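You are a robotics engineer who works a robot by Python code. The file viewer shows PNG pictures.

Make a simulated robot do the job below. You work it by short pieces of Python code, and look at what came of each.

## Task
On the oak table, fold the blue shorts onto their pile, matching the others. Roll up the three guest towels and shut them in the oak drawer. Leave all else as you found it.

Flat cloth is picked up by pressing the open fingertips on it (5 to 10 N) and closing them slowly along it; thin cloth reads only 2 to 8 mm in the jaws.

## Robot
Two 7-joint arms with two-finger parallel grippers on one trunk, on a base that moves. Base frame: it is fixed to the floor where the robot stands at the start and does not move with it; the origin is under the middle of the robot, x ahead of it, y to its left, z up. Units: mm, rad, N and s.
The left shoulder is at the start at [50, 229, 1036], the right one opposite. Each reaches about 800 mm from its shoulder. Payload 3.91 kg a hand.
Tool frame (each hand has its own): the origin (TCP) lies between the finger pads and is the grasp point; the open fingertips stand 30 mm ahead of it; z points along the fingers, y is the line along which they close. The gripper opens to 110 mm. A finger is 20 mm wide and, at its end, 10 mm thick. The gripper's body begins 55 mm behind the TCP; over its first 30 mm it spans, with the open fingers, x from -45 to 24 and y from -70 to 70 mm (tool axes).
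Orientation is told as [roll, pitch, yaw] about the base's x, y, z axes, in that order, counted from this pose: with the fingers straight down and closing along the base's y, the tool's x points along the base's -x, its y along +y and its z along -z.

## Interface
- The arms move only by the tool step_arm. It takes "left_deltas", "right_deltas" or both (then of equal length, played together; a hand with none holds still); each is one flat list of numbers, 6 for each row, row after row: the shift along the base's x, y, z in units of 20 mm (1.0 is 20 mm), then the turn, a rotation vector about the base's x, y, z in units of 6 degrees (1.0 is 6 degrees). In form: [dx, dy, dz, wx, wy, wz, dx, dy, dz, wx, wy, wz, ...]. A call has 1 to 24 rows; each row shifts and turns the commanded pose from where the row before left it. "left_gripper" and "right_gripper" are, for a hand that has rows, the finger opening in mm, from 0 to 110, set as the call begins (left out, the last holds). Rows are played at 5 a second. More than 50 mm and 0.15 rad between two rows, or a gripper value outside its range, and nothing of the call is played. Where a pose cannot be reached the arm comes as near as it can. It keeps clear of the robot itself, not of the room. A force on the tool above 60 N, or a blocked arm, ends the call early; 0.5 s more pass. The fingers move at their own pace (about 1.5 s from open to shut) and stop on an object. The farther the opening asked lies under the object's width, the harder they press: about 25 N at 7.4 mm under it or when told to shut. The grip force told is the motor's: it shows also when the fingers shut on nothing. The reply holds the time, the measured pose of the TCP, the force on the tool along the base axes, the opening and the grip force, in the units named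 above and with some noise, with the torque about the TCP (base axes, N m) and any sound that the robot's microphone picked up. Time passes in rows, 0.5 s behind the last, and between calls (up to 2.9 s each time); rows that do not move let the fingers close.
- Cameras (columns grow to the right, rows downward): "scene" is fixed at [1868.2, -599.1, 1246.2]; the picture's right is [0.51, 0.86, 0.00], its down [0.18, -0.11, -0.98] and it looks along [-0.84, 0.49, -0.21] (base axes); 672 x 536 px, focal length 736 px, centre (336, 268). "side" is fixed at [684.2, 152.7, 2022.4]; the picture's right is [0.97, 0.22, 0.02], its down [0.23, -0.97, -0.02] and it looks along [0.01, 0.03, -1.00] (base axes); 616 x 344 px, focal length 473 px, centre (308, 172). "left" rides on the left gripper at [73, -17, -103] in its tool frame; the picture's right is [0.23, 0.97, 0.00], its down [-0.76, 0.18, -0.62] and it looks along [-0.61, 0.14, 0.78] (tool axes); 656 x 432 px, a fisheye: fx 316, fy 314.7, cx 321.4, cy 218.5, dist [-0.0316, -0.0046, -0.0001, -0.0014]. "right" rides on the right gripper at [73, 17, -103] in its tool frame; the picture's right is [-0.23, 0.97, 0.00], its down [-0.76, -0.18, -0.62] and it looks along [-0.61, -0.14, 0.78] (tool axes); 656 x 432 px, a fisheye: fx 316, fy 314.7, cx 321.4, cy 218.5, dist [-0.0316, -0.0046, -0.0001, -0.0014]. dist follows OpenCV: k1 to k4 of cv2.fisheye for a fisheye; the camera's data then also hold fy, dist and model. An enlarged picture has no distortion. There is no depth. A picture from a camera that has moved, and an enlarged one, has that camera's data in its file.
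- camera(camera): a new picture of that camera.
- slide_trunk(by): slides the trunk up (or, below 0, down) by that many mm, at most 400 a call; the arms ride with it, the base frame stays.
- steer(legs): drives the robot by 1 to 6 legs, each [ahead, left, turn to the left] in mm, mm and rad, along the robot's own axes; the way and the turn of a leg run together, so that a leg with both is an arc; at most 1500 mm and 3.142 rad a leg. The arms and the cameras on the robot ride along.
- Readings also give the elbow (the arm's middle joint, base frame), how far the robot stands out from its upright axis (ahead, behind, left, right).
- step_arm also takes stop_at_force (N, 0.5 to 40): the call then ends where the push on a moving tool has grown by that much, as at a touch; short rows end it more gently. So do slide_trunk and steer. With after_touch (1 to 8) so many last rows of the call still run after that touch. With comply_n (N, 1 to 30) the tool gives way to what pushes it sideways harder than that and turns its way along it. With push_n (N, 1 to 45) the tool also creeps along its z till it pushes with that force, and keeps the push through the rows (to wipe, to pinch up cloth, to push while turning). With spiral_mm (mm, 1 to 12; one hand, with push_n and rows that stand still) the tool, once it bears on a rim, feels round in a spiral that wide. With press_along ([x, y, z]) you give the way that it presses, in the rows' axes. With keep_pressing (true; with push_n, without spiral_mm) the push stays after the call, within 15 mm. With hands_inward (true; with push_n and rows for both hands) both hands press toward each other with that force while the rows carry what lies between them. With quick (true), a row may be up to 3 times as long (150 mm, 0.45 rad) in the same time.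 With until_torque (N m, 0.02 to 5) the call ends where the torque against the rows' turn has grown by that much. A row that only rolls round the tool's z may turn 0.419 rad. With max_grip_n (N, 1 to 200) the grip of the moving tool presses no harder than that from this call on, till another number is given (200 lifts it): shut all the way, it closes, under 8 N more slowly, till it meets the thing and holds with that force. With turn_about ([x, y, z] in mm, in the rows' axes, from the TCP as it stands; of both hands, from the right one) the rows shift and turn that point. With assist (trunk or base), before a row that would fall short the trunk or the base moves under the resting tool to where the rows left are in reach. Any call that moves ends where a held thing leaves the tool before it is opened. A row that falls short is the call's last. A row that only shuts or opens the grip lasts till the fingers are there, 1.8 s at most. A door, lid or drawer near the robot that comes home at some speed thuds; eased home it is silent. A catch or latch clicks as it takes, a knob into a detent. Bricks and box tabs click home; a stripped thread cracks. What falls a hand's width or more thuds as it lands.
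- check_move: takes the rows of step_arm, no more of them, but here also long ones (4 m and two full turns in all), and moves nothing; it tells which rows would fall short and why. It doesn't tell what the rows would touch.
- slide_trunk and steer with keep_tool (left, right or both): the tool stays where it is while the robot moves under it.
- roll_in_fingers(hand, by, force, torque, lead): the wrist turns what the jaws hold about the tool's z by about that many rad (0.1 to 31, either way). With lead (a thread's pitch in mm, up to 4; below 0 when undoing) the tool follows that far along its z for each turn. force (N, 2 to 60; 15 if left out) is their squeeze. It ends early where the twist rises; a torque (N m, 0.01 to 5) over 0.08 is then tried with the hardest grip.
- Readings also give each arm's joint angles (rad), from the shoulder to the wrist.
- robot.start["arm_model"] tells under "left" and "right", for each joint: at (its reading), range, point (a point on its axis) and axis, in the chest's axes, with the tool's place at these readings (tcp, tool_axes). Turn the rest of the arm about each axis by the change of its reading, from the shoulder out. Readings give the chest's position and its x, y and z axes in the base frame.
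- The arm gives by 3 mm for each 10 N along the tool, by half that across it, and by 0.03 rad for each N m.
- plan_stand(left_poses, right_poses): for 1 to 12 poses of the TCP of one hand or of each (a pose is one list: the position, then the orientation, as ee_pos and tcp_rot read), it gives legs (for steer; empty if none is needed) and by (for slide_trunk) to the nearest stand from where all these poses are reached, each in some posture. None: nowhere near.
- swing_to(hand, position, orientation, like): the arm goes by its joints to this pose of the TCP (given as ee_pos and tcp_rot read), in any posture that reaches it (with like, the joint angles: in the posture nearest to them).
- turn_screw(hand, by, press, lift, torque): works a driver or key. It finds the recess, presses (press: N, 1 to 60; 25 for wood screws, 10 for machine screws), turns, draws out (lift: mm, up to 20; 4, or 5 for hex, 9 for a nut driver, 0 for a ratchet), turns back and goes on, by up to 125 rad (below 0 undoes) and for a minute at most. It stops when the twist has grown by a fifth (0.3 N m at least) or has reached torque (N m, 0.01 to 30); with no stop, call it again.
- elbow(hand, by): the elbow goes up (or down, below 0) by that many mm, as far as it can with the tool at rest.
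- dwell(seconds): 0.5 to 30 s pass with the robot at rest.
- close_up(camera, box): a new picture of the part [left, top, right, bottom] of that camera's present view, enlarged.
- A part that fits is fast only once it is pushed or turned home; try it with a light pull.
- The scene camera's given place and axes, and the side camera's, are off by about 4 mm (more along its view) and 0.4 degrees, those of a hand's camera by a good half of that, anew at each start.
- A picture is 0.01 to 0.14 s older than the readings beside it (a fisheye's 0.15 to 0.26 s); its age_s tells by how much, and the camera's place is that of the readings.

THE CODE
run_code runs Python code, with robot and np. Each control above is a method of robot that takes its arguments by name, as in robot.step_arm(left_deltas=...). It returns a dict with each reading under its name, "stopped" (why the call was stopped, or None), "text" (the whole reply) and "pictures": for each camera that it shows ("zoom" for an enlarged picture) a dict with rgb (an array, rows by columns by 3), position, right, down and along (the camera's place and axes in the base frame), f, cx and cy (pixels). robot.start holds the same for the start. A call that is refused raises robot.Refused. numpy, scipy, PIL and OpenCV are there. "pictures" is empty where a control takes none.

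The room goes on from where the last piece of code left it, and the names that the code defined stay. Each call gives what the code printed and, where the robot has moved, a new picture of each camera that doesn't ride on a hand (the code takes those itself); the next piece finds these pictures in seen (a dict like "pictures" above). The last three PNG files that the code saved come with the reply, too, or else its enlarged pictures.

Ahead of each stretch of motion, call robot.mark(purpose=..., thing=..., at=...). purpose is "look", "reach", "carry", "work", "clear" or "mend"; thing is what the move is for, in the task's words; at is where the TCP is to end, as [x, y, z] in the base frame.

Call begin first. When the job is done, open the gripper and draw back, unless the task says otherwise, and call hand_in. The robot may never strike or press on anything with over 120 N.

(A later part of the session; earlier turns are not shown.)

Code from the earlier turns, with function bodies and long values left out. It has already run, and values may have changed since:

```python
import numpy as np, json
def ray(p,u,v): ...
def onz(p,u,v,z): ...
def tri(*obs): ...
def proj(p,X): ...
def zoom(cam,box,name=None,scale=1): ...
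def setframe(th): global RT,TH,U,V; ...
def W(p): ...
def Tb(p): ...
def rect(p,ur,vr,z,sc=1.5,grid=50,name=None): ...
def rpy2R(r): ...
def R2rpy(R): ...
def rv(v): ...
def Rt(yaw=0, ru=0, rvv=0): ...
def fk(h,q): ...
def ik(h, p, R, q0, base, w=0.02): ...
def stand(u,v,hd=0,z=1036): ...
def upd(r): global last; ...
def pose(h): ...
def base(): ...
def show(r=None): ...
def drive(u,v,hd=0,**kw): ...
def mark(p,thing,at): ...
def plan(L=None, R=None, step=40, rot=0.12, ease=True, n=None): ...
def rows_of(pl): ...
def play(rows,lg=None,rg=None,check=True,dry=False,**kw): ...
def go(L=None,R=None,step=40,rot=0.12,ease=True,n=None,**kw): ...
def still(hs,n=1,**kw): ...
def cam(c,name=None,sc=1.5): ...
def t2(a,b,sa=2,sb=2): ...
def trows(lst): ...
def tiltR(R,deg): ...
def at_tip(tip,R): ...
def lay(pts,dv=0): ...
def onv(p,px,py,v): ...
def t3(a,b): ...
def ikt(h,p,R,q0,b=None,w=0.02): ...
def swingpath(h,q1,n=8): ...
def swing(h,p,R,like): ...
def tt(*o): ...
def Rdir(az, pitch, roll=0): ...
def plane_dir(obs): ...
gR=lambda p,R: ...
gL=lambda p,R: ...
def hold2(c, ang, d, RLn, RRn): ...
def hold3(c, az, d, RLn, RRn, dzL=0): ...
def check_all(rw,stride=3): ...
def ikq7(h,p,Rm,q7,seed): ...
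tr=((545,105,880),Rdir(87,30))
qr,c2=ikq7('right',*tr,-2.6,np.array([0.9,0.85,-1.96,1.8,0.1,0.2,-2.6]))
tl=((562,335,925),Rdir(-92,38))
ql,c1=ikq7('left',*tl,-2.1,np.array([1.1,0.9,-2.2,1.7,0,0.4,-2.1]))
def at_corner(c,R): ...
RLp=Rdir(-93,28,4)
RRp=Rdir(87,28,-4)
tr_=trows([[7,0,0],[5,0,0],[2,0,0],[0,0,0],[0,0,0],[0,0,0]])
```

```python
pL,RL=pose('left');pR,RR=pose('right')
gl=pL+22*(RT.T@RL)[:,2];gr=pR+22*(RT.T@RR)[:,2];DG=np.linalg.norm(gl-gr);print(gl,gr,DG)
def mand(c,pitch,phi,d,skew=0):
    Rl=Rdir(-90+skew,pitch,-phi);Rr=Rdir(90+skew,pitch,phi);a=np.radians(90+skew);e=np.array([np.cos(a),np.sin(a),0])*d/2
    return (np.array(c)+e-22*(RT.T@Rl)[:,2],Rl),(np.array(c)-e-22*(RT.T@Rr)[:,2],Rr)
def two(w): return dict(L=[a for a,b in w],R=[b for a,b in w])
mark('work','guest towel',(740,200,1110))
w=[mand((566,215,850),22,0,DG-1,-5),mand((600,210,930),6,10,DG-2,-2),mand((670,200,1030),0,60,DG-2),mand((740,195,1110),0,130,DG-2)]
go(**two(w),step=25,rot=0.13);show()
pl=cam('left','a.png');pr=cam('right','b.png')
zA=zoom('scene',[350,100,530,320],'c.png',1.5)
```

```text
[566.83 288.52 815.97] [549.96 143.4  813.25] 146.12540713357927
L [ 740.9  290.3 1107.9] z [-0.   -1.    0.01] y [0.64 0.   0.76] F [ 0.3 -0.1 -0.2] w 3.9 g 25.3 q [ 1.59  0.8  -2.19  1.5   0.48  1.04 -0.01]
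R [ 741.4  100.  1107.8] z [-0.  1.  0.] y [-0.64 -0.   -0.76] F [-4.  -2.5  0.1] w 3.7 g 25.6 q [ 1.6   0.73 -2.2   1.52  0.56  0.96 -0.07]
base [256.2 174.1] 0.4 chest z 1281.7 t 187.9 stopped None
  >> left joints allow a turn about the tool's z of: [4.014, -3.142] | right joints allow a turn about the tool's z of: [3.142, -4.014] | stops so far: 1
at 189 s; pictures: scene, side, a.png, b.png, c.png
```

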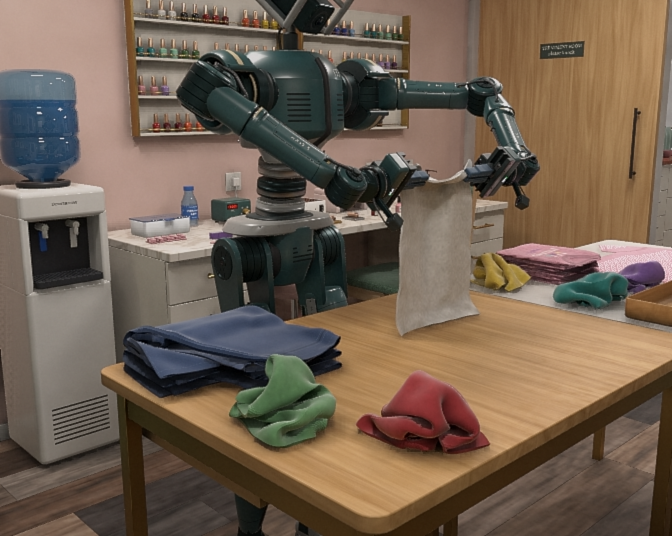

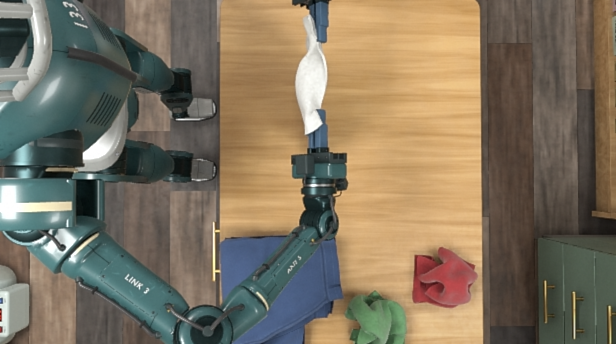

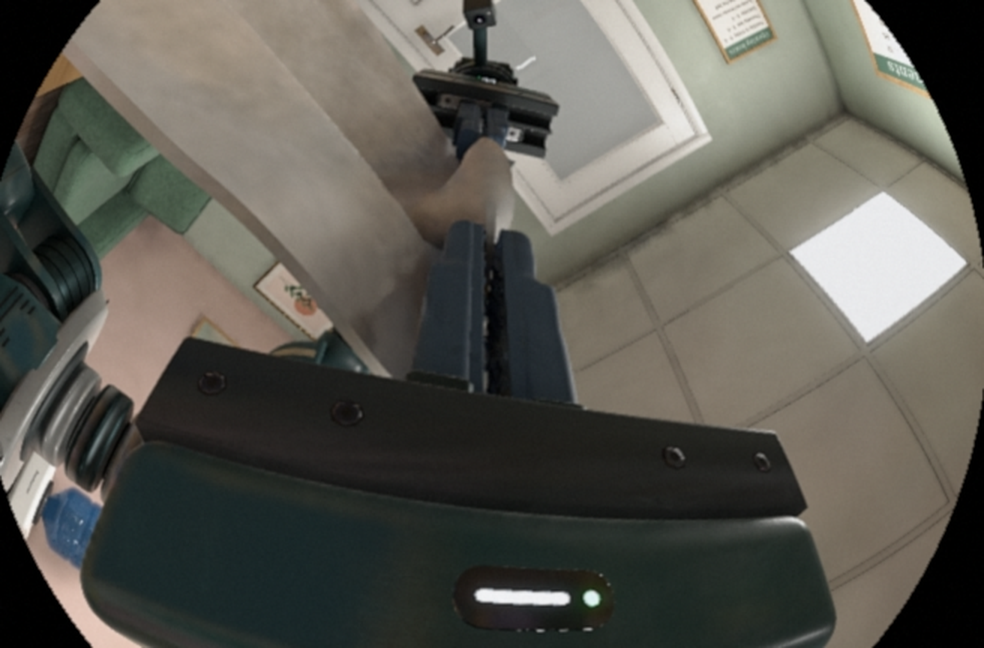

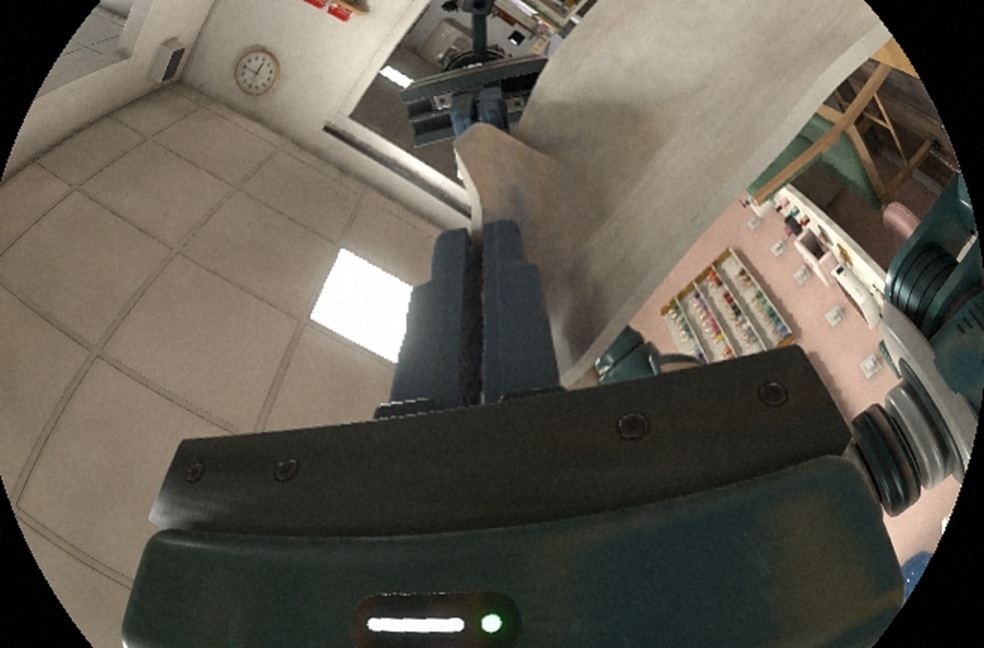

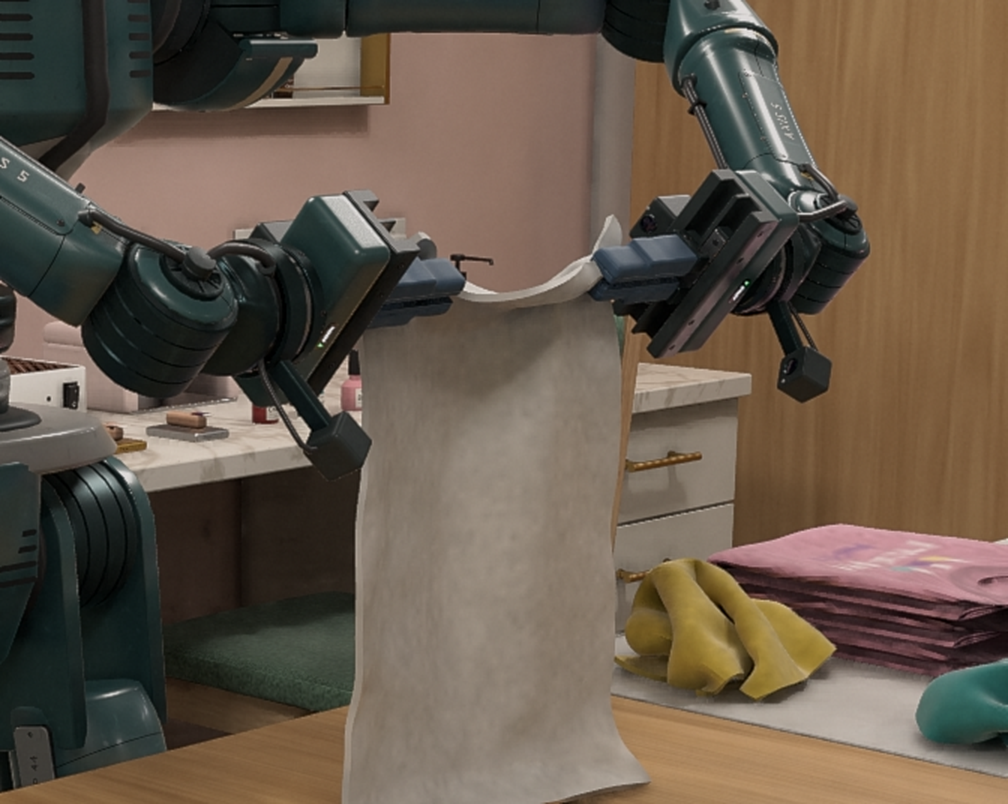

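```python
w=[mand((745,195,1100),0,190,DG+3),mand((750,195,1075),0,270,DG+4)]
go(**two(w),step=25,rot=0.14);show()
pl=cam('left','a.png');pr=cam('right','b.png')
zA=zoom('scene',[365,140,515,260],'c.png',1.5)
```

```text
L [ 750.1  291.9 1075.3] z [ 0. -1.  0.] y [ 0. -0. -1.] F [ 0.2 -0.7 -0.2] w 3.9 g 25.2 q [ 1.51  0.75 -2.18  1.39  0.5   1.09  2.39]
R [ 749.6   97.8 1075.1] z [0. 1. 0.] y [-0. -0.  1.] F [-2.6  2.1 -0.4] w 3.7 g 24.4 q [ 1.51  0.7  -2.17  1.43  0.55  1.    2.35]
base [256.2 174.1] 0.4 chest z 1281.3 t 193.4 stopped None
  >> left joints allow a turn about the tool's z of: [6.283, -0.698] | right joints allow a turn about the tool's z of: [0.873, -6.283] | stops so far: 1
at 194 s; pictures: scene, side, a.png, b.png, c.png
```

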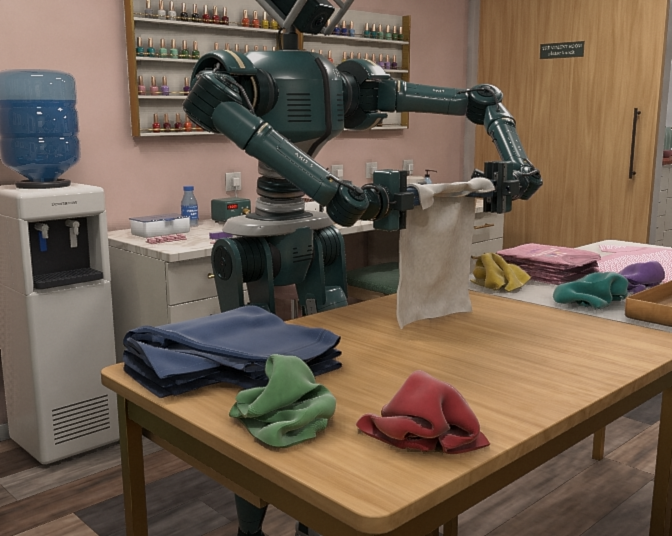

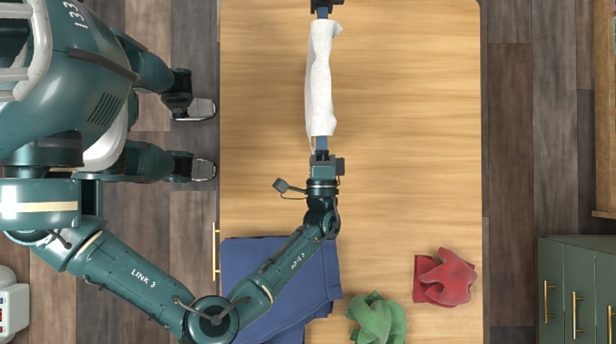

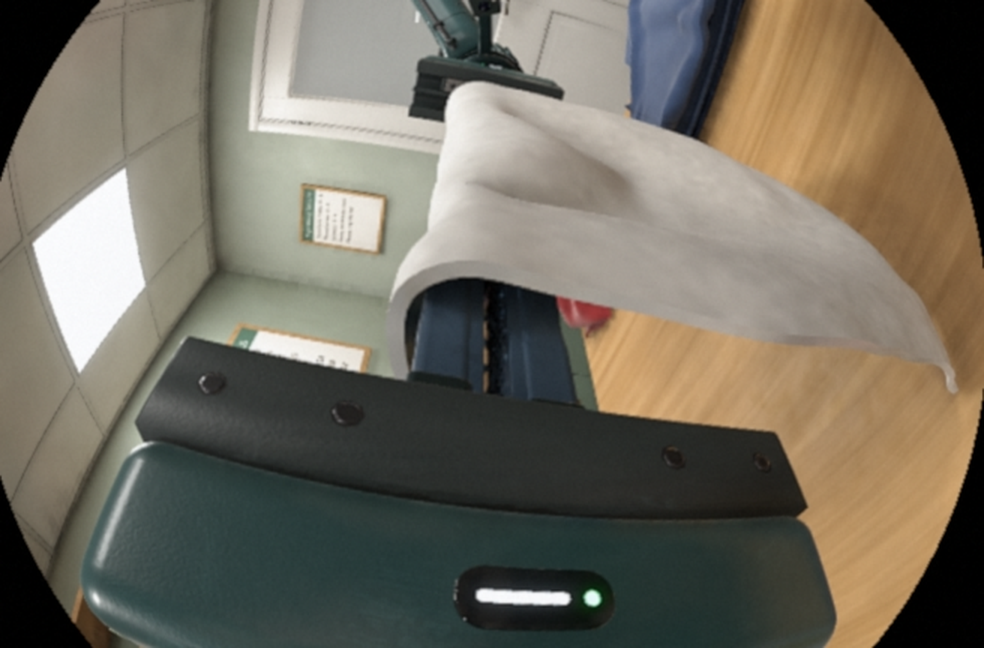

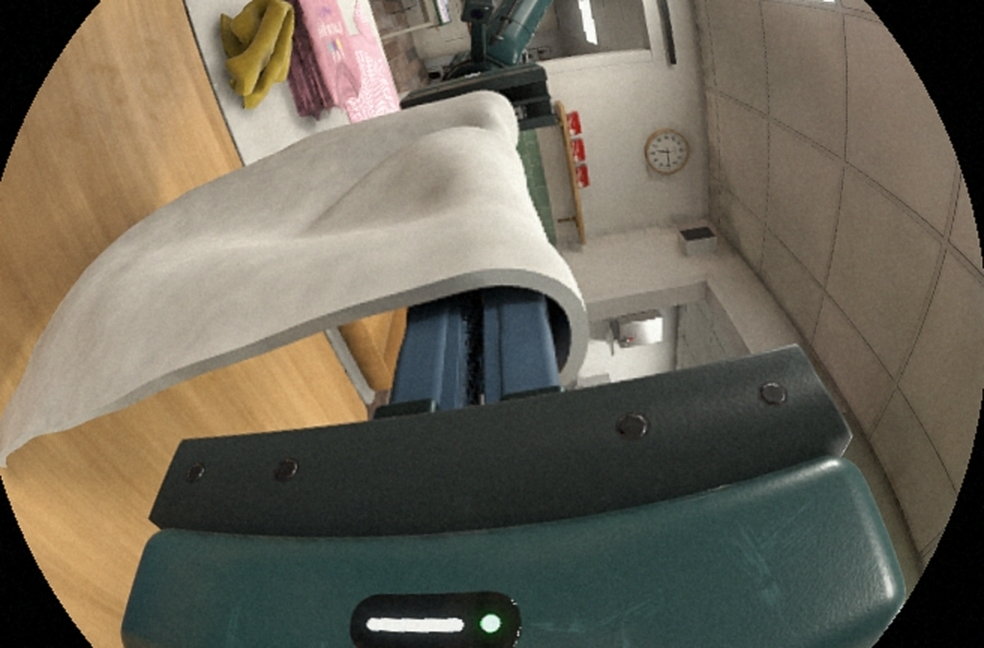

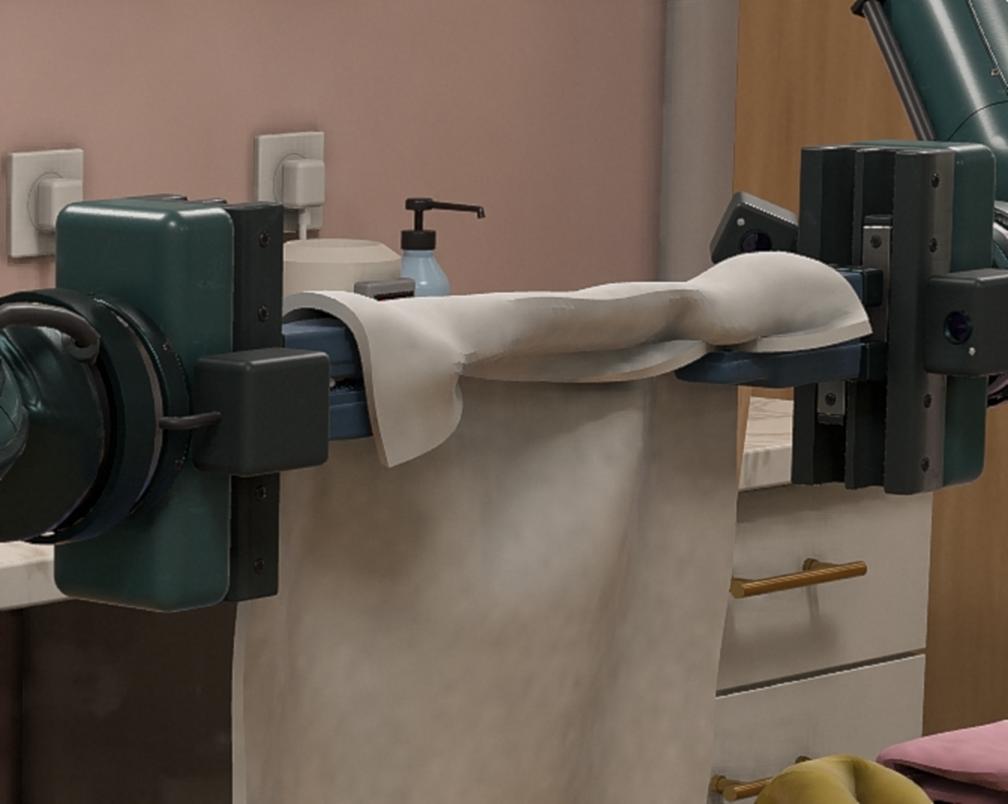

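```python
w=[mand((800,195,1098),0,270,DG+4),mand((850,195,1085),0,272,DG+4),mand((830,195,1035),0,280,DG+4),mand((750,195,965),3,295,DG+4),mand((660,195,890),12,312,DG+4),mand((595,195,835),24,328,DG+3)]
pl_=plan(**two(w),step=24,rot=0.12);rw=rows_of(pl_);print(len(rw['left']),check_all(rw))
```

```text
21 (1, 'every row is in reach')
at 194 s; pictures: scene, side
```

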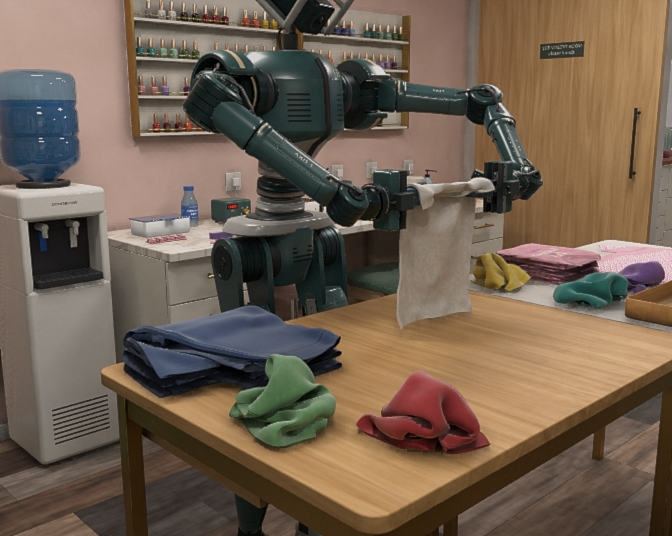

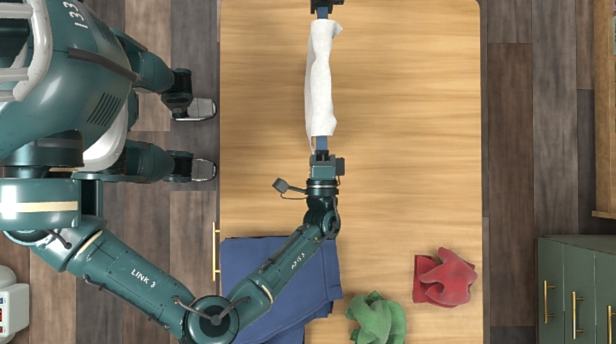

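```python
best=None
for ph in(358,350,342,335,328):
    w=[mand((800,195,1098),0,270,DG+4),mand((850,195,1085),0,272,DG+4),mand((830,195,1035),0,282,DG+4),mand((750,195,965),3,298,DG+4),mand((660,195,890),9,(300+ph)/2,DG+4),mand((595,195,832),19+(360-ph)*0.16,ph,DG+3)]
    rw=rows_of(plan(**two(w),step=24,rot=0.12));k,t=check_all(rw);print(ph,k,t[:200])
    if 'every row' in t: best=rw;break
play(best);show()
pl=cam('left','a.png');pr=cam('right','b.png')
zA=zoom('scene',[315,235,515,375],'c.png',1.5)
```

```text
358 1 left hand would fall short: row 19, 20, 21 (row 19: joint 3, 7 at its end (1 is at the shoulder); short by 9.0 mm and 0.07 rad; another posture of the arm reaches the last pose; with assist the robot 
350 1 left hand would fall short: row 21 (row 21: joint 3, 7 at its end (1 is at the shoulder); short by 15.0 mm and 0.105 rad; another posture of the arm reaches the last pose; with assist the robot looks 
342 1 every row is in reach
L [595.  289.7 840.6] z [ 0.01 -0.93 -0.38] y [-0.95  0.11 -0.29] F [ 0.6 -1.6  0. ] w 3.9 g 24.4 q [ 1.23  0.66 -2.49  1.51  0.7   0.74  3.01]
R [594.5 100.4 840.2] z [-0.    0.93 -0.37] y [0.95 0.12 0.29] F [ 0.4  3.4 -0.1] w 3.5 g 25.4 q [ 1.21  0.59 -2.45  1.53  0.78  0.66  2.98]
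base [256.3 174. ] 0.4 chest z 1281.3 t 198.4 stopped None
  >> left joints allow a turn about the tool's z of: [6.283, 0.0] | right joints allow a turn about the tool's z of: [0.0, -6.283] | stops so far: 1
at 198 s; pictures: scene, side, a.png, b.png, c.png
```

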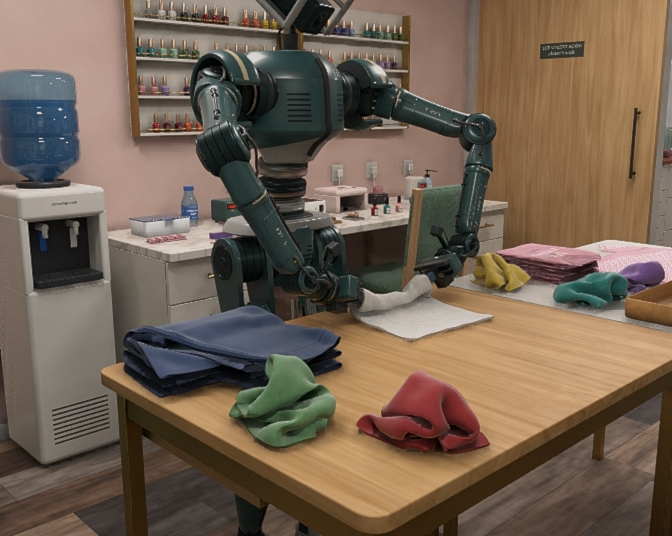

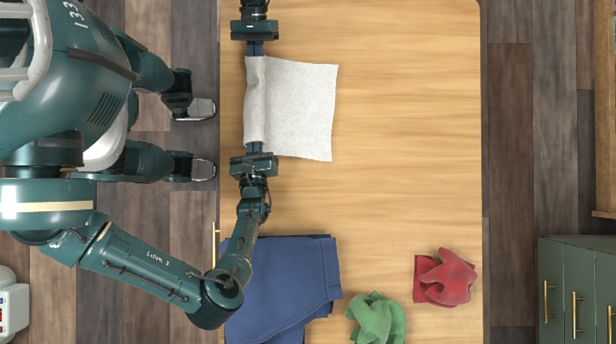

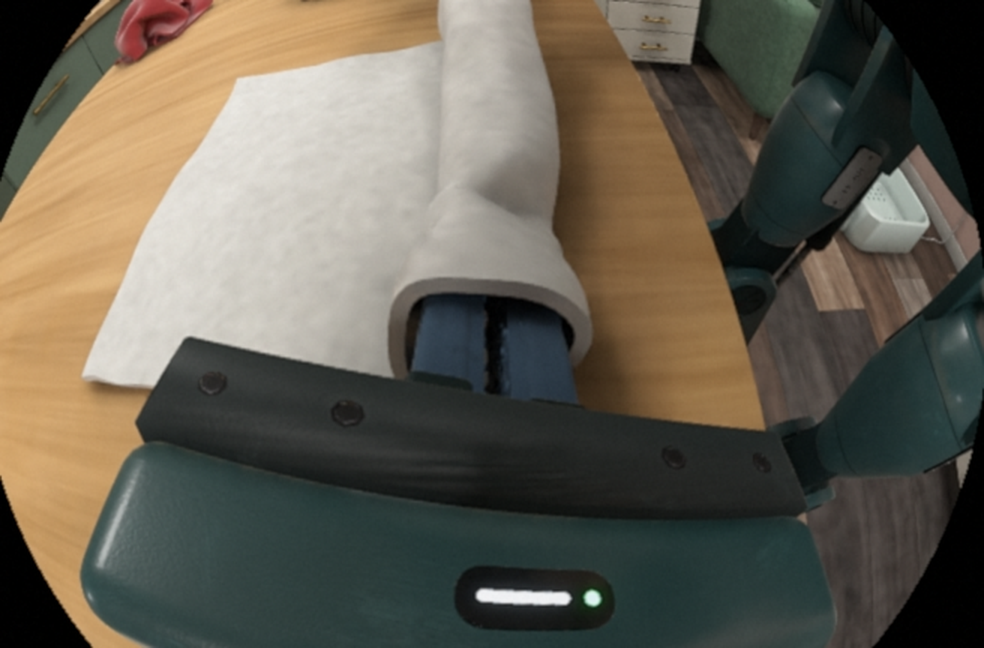

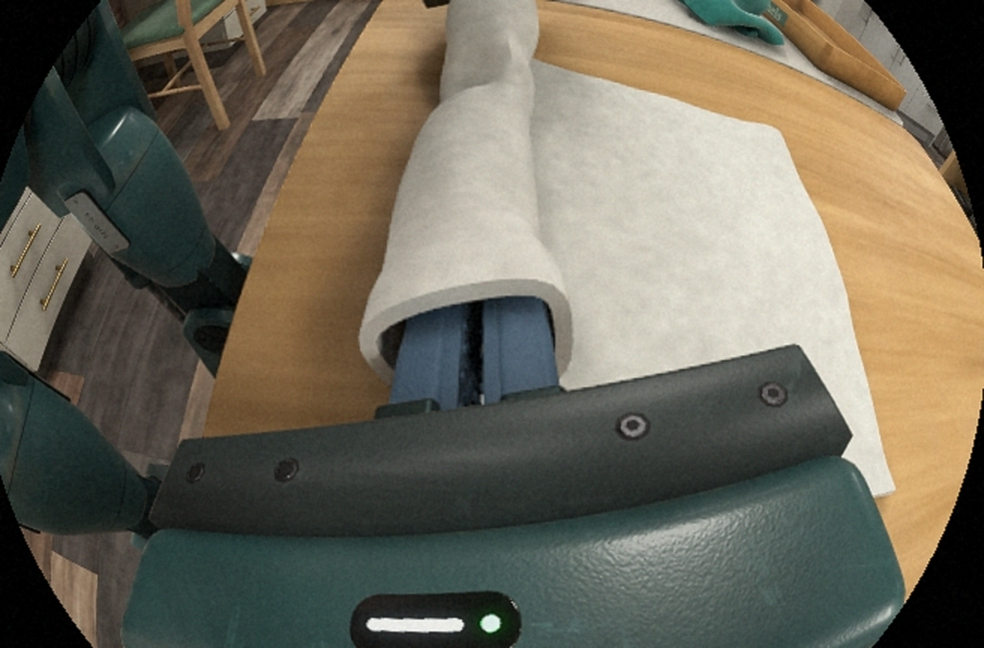

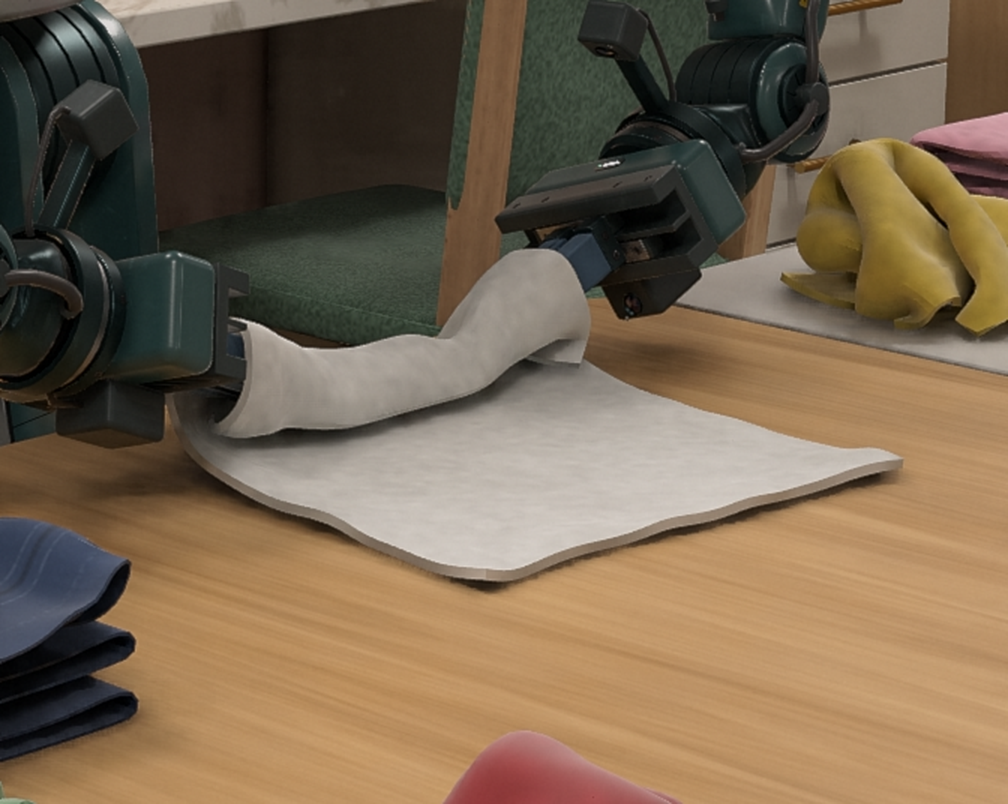

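```python
go(**two([mand((606,195,818),26,340,DG+2)]),step=8,rot=0.05);show()
pL,RL=pose('left');pR,RR=pose('right')
go(L=[(pL+[0,1,0],None),(pL+[0,30,0],None),(pL+[0,66,1],None)],R=[(pR+[0,-1,0],None),(pR+[0,-30,0],None),(pR+[0,-66,1],None)],step=7,lg=13,rg=13);show()
pl=cam('left','a.png');pr=cam('right','b.png')
zA=zoom('scene',[315,235,515,375],'c.png',1.5)
```

```text
L [605.8 288.1 829.3] z [-0.01 -0.9  -0.43] y [-0.94  0.15 -0.31] F [-1.8 -0.8  6.1] w 3.9 g 25.0 q [ 1.26  0.59 -2.54  1.46  0.73  0.72  3.01]
R [606.9 101.1 830.4] z [ 0.    0.9  -0.43] y [0.94 0.14 0.31] F [0.2 2.  6.3] w 3.5 g 24.6 q [ 1.23  0.56 -2.46  1.49  0.77  0.62  2.99]
base [256.2 174.1] 0.4 chest z 1281.5 t 199.5 stopped None
  >> left joints allow a turn about the tool's z of: [6.283, 0.0] | right joints allow a turn about the tool's z of: [0.0, -6.283] | stops so far: 1
Traceback (most recent call last):
  File "code76", line 4, in <module>
    go(L=[(pL+[0,1,0],None),(pL+[0,30,0],None),(pL+[0,66,1],None)],R=[(pR+[0,-1,0],None),(pR+[0,-30,0],None),(pR+[0,-66,1],None)],step=7,lg=13,rg=13);show()
    ~~^^^^^^^^^^^^^^^^^^^^^^^^^^^^^^^^^^^^^^^^^^^^^^^^^^^^^^^^^^^^^^^^^^^^^^^^^^^^^^^^^^^^^^^^^^^^^^^^^^^^^^^^^^^^^^^^^^^^^^^^^^^^^^^^^^^^^^^^^^^^^^^
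  File "code7", line 64, in go
    return play(rows_of(plan(L,R,step,rot,ease,n)),**kw)
  File "code7", line 56, in play
    if 'every row is in reach' not in t: raise RuntimeError('not played: '+t)
                                         ^^^^^^^^^^^^^^^^^^^^^^^^^^^^^^^^^^^^
RuntimeError: not played: left hand would fall short: row 6, 10 (row 6: joint 3, 7 at its end (1 is at the shoulder); short by 8.0 mm and 0.017 rad; another posture of the arm reaches the last pose; with assist the robot looks for a place from which the rows are in reach)
at 200 s; pictures: scene, side
```

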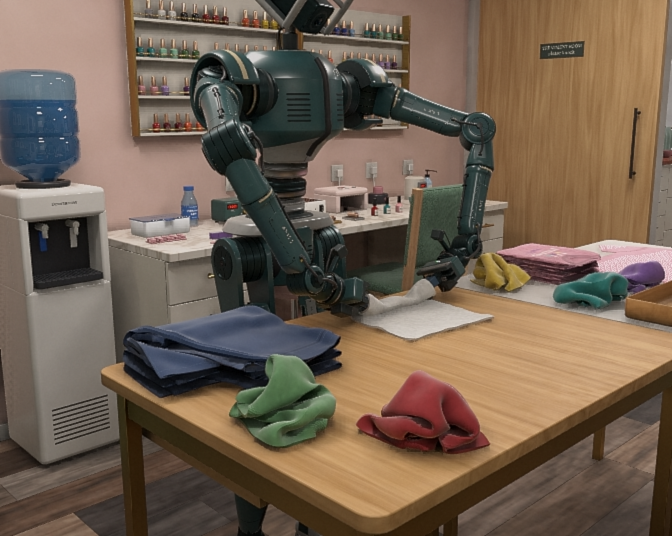

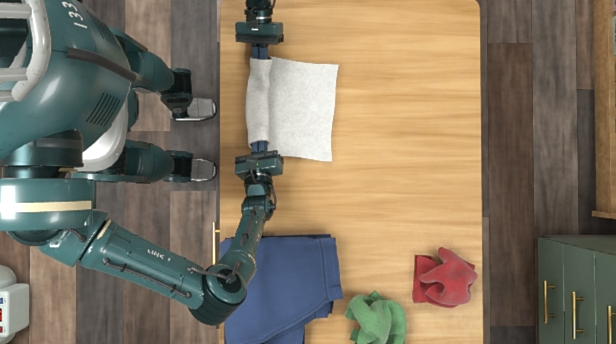

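```python
w=[mand((607,195,827),26,338,DG+4),mand((607,195,828),27,333,DG+62),mand((607,195,830),28,328,DG+132)]
go(**two(w),step=7,lg=13,rg=13);show()
pl=cam('left','a.png');pr=cam('right','b.png')
zA=zoom('scene',[315,235,515,375],'c.png',1.5)
```

```text
L [607.5 354.2 838.1] z [ 0.   -0.88 -0.47] y [-0.85  0.25 -0.46] F [ 0.5 -0.3 -0.1] w 12.9 g 0.1 q [ 1.32  0.74 -2.57  1.48  0.57  0.76  2.9 ]
R [606.1  35.9 837.3] z [ 0.    0.88 -0.48] y [0.85 0.25 0.46] F [ 0.3  2.4 -0.4] w 13.3 g 0.0 q [ 1.3   0.69 -2.53  1.53  0.64  0.66  2.86]
base [256.2 174.1] 0.4 chest z 1281.0 t 202.2 stopped None
  >> left joints allow a turn about the tool's z of: [6.283, 0.0] | right joints allow a turn about the tool's z of: [0.175, -6.283] | stops so far: 1
at 202 s; pictures: scene, side, a.png, b.png, c.png
```

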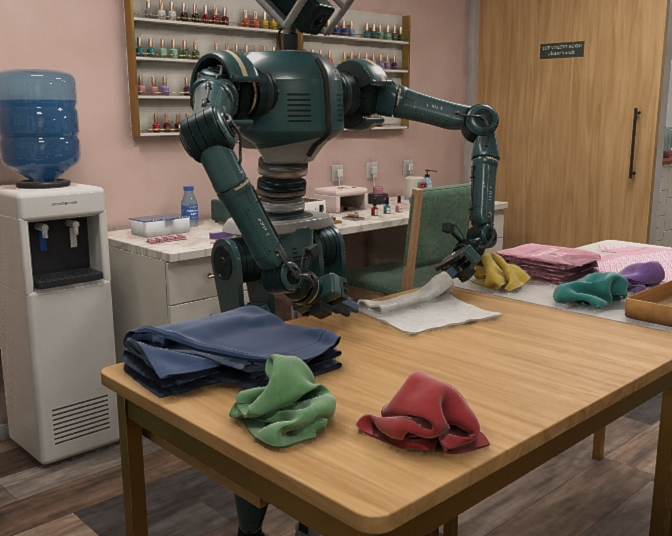

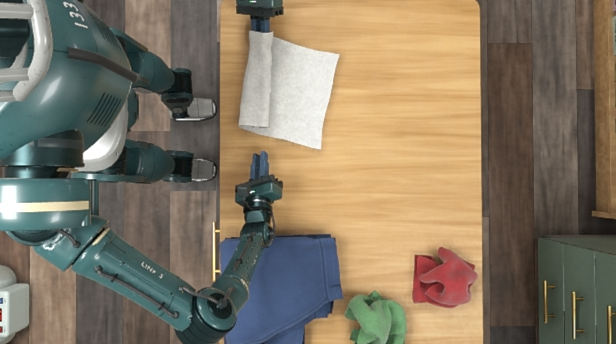

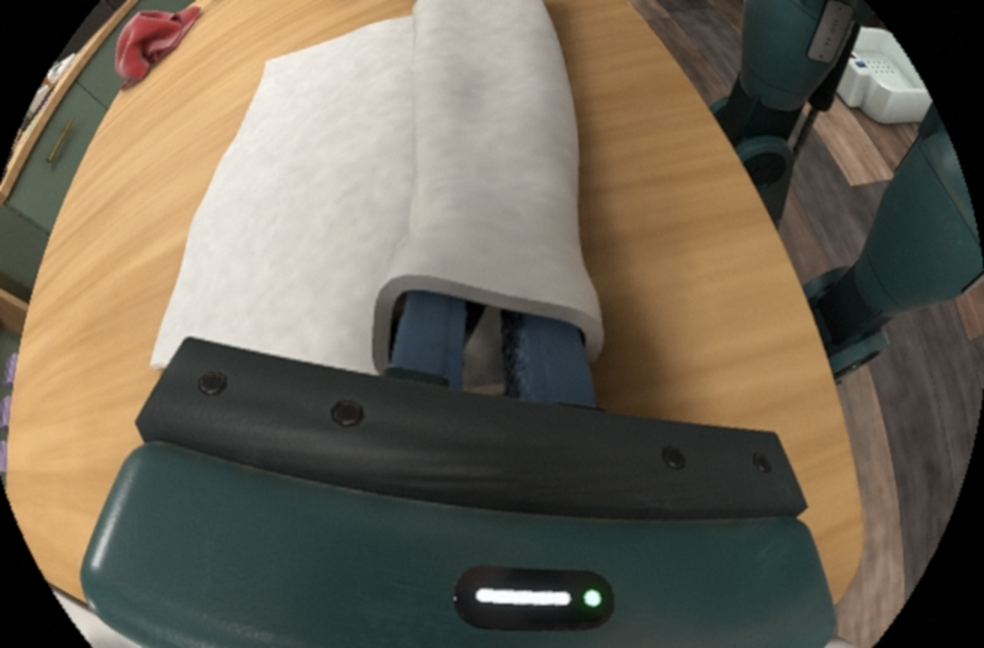

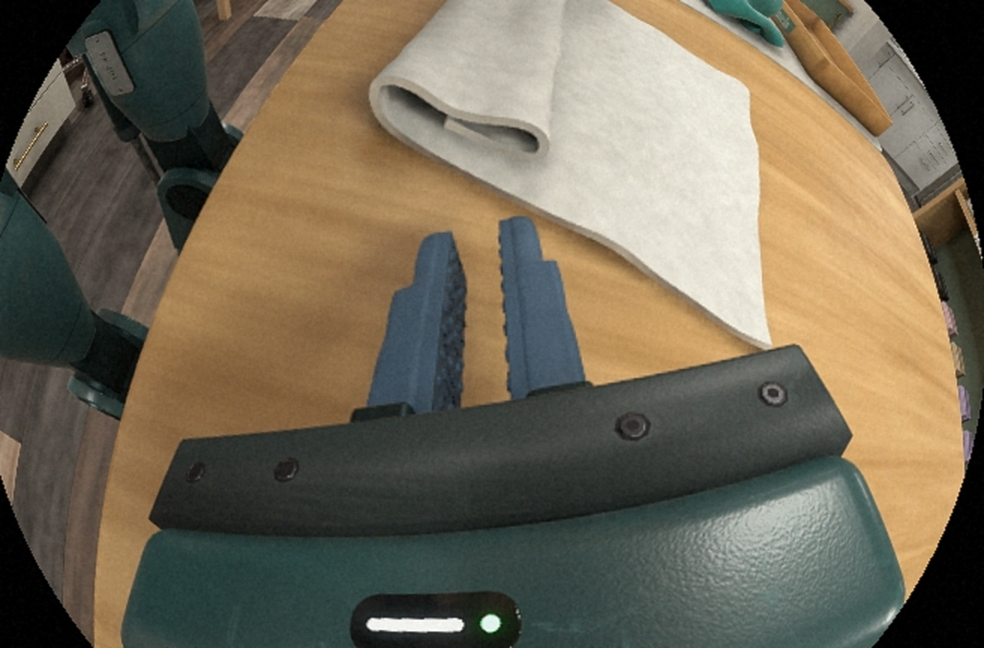

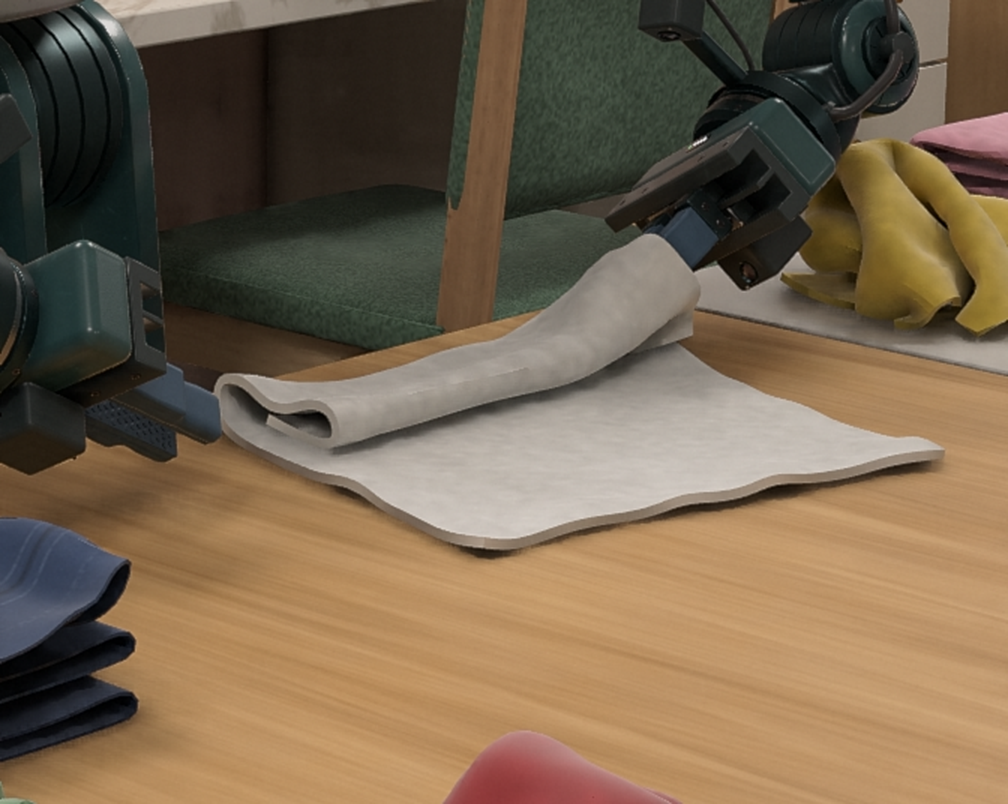

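```python
T=cam('side');rect(T,(500,900),(40,440),801,sc=2.5,grid=20,name='a.png')
def Rh(h,th=0,p=65,yaw=0):
    # hand slanted inward (pitch p), jaws along u, tipped th deg about v (+: top away from the robot), then yawed
    return RT@rv([0,0,np.radians(yaw)])@rv([0,np.radians(th),0])@RT.T@Rdir(-90 if h=='left' else 90,p)
for th in(30,0,-30,-58):
  for uu in(820,720,620):
    for zc in (1281,1180):
      b=(base()[0],base()[1],base()[2],zc)
      print(th,uu,zc,*ikt('right',*at_corner((uu,125,805),Rh('right',th)),[1.1,0.6,-1.8,1.5,-1.3,1,-1],b),end=' | ')
    print()
```

```text
30 820 1281 [ 1.12 -0.07 -1.62  0.13 -1.09  1.34 -1.35] 41.8 0.19 [ 584.  -11. 1145.] | 30 820 1180 [ 1.26 -0.07 -1.59  0.13 -1.08  1.56 -1.29] 21.6 0.1 [ 601.  -10. 1086.] | 
30 720 1281 [ 1.06  0.08 -1.65  0.47 -1.09  1.38 -1.21] 0.1 0.0 [ 578.  -57. 1128.] | 30 720 1180 [ 1.24  0.31 -1.66  0.96 -1.05  1.38 -0.93] 0.0 0.0 [ 594. -127. 1082.] | 
30 620 1281 [ 1.06  0.42 -1.77  1.24 -1.16  1.09 -0.86] 0.0 0.0 [ 560. -161. 1135.] | 30 620 1180 [ 1.25  0.54 -1.75  1.52 -1.13  1.15 -0.67] 0.0 0.0 [ 569. -195. 1089.] | 
0 820 1281 [ 1.12  0.18 -1.68  0.69 -1.26  0.92 -1.24] 0.1 0.0 [ 585.  -88. 1144.] | 0 820 1180 [ 1.31  0.34 -1.69  1.05 -1.31  1.   -0.99] 0.0 0.0 [ 596. -138. 1100.] | 
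0 720 1281 [ 1.13  0.46 -1.8   1.34 -1.56  0.74 -0.76] 0.0 0.0 [ 566. -172. 1154.] | 0 720 1180 [ 1.3   0.56 -1.74  1.59 -1.56  0.89 -0.61] 0.0 0.0 [ 571. -202. 1104.] | 
0 620 1281 [ 0.97  0.62 -1.72  1.73 -2.    0.78 -0.39] 0.0 0.0 [ 525. -217. 1130.] | 0 620 1180 [ 1.16  0.71 -1.68  1.98 -1.89  0.94 -0.28] 0.0 0.0 [ 537. -239. 1079.] | 
-30 820 1281 [ 0.92  0.44 -1.54  1.26 -2.29  0.52 -0.62] 0.0 0.0 [ 540. -166. 1107.] | -30 820 1180 [ 1.1   0.55 -1.54  1.54 -2.24  0.71 -0.51] 0.0 0.0 [ 554. -199. 1057.] | 
-30 720 1281 [ 0.65  0.59 -1.37  1.66 -2.69  0.71 -0.4 ] 0.0 0.0 [ 476. -209. 1070.] | -30 720 1180 [ 0.89  0.69 -1.43  1.93 -2.55  0.9  -0.3 ] 0.0 0.0 [ 506. -235. 1023.] | 
-30 620 1281 [-0.14  0.33 -0.59  1.93 -2.86  0.96 -1.06] 1.4 0.02 [ 283. -146.  985.] | -30 620 1180 [ 0.69  0.77 -1.44  2.23 -2.83  1.06 -0.13] 0.0 0.0 [ 463. -254.  999.] | 
-58 820 1281 [ 0.2   0.16 -0.55  1.3  -2.86  0.33 -1.35] 0.0 0.0 [387. -93. 983.] | -58 820 1180 [ 0.15  0.09 -0.38  1.65 -2.86  0.69 -1.47] 0.1 0.0 [372. -74. 877.] | 
-58 720 1281 [-0.17  0.07 -0.38  1.62 -2.86  0.38 -1.62] 0.0 0.0 [275. -71. 973.] | -58 720 1180 [-0.25 -0.17 -0.2   1.97 -2.86  0.77 -1.87] 0.1 0.0 [251.   0. 879.] | 
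-58 620 1281 [-0.49  0.05 -0.35  1.82 -2.86  0.31 -1.76] 0.0 0.0 [180. -66. 998.] | -58 620 1180 [-0.6  -0.15 -0.26  2.19 -2.86  0.66 -1.95] 0.1 0.0 [150.  -4. 917.] |
at 202 s; pictures: a.png
```

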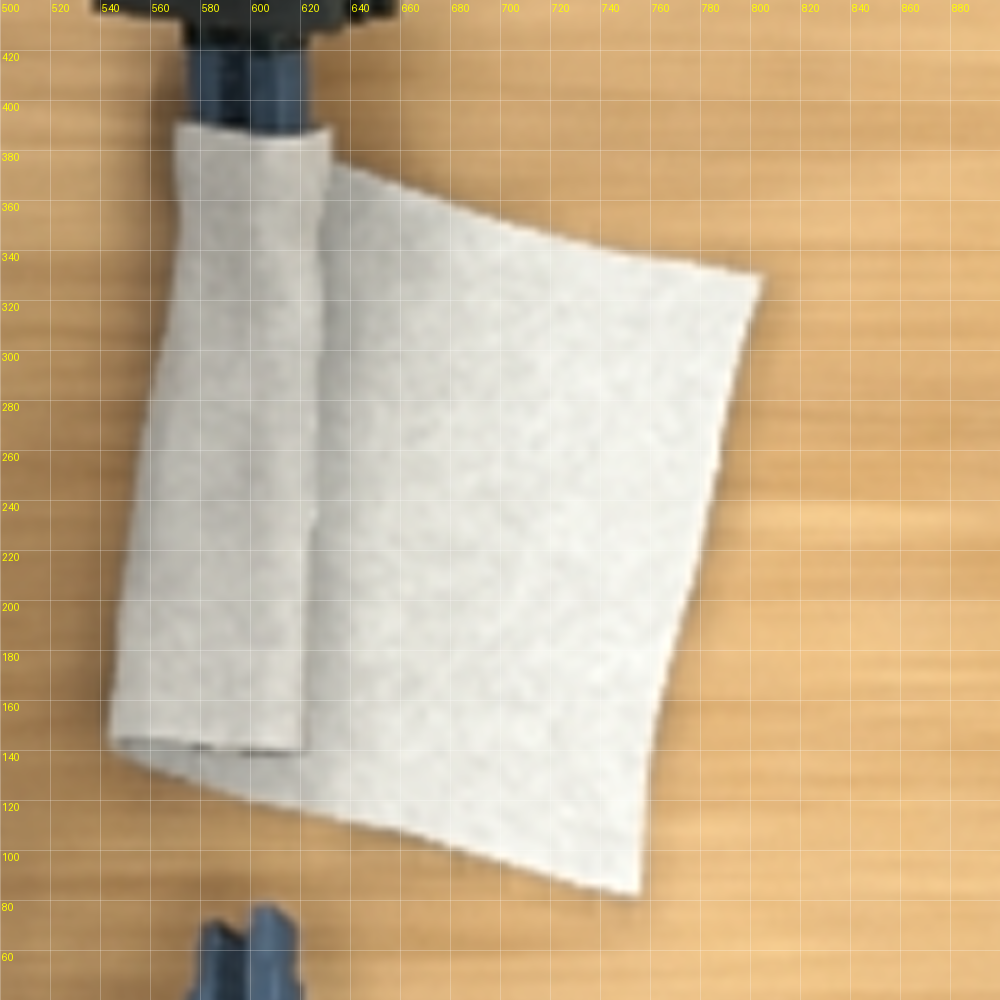

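```python
import inspect
show()
```

```text
L [607.5 354.2 838.1] z [ 0.   -0.88 -0.47] y [-0.85  0.25 -0.46] F [ 0.5 -0.3 -0.1] w 12.9 g 0.1 q [ 1.32  0.74 -2.57  1.48  0.57  0.76  2.9 ]
R [606.1  35.9 837.3] z [ 0.    0.88 -0.48] y [0.85 0.25 0.46] F [ 0.3  2.4 -0.4] w 13.3 g 0.0 q [ 1.3   0.69 -2.53  1.53  0.64  0.66  2.86]
base [256.2 174.1] 0.4 chest z 1281.0 t 202.2 stopped None
  >> left joints allow a turn about the tool's z of: [6.283, 0.0] | right joints allow a turn about the tool's z of: [0.175, -6.283] | stops so far: 1
at 202 s; pictures: none, as the robot has not moved
```

```python
ps=cam('side','side.png',2)
z=zoom('side',[230,40,430,190],'z.png',1)
pc=cam('scene','scene.png',1.6)
print(z['rgb'].shape)
```

```text
(344, 616, 3)
at 202 s; pictures: side.png, z.png, scene.png
```

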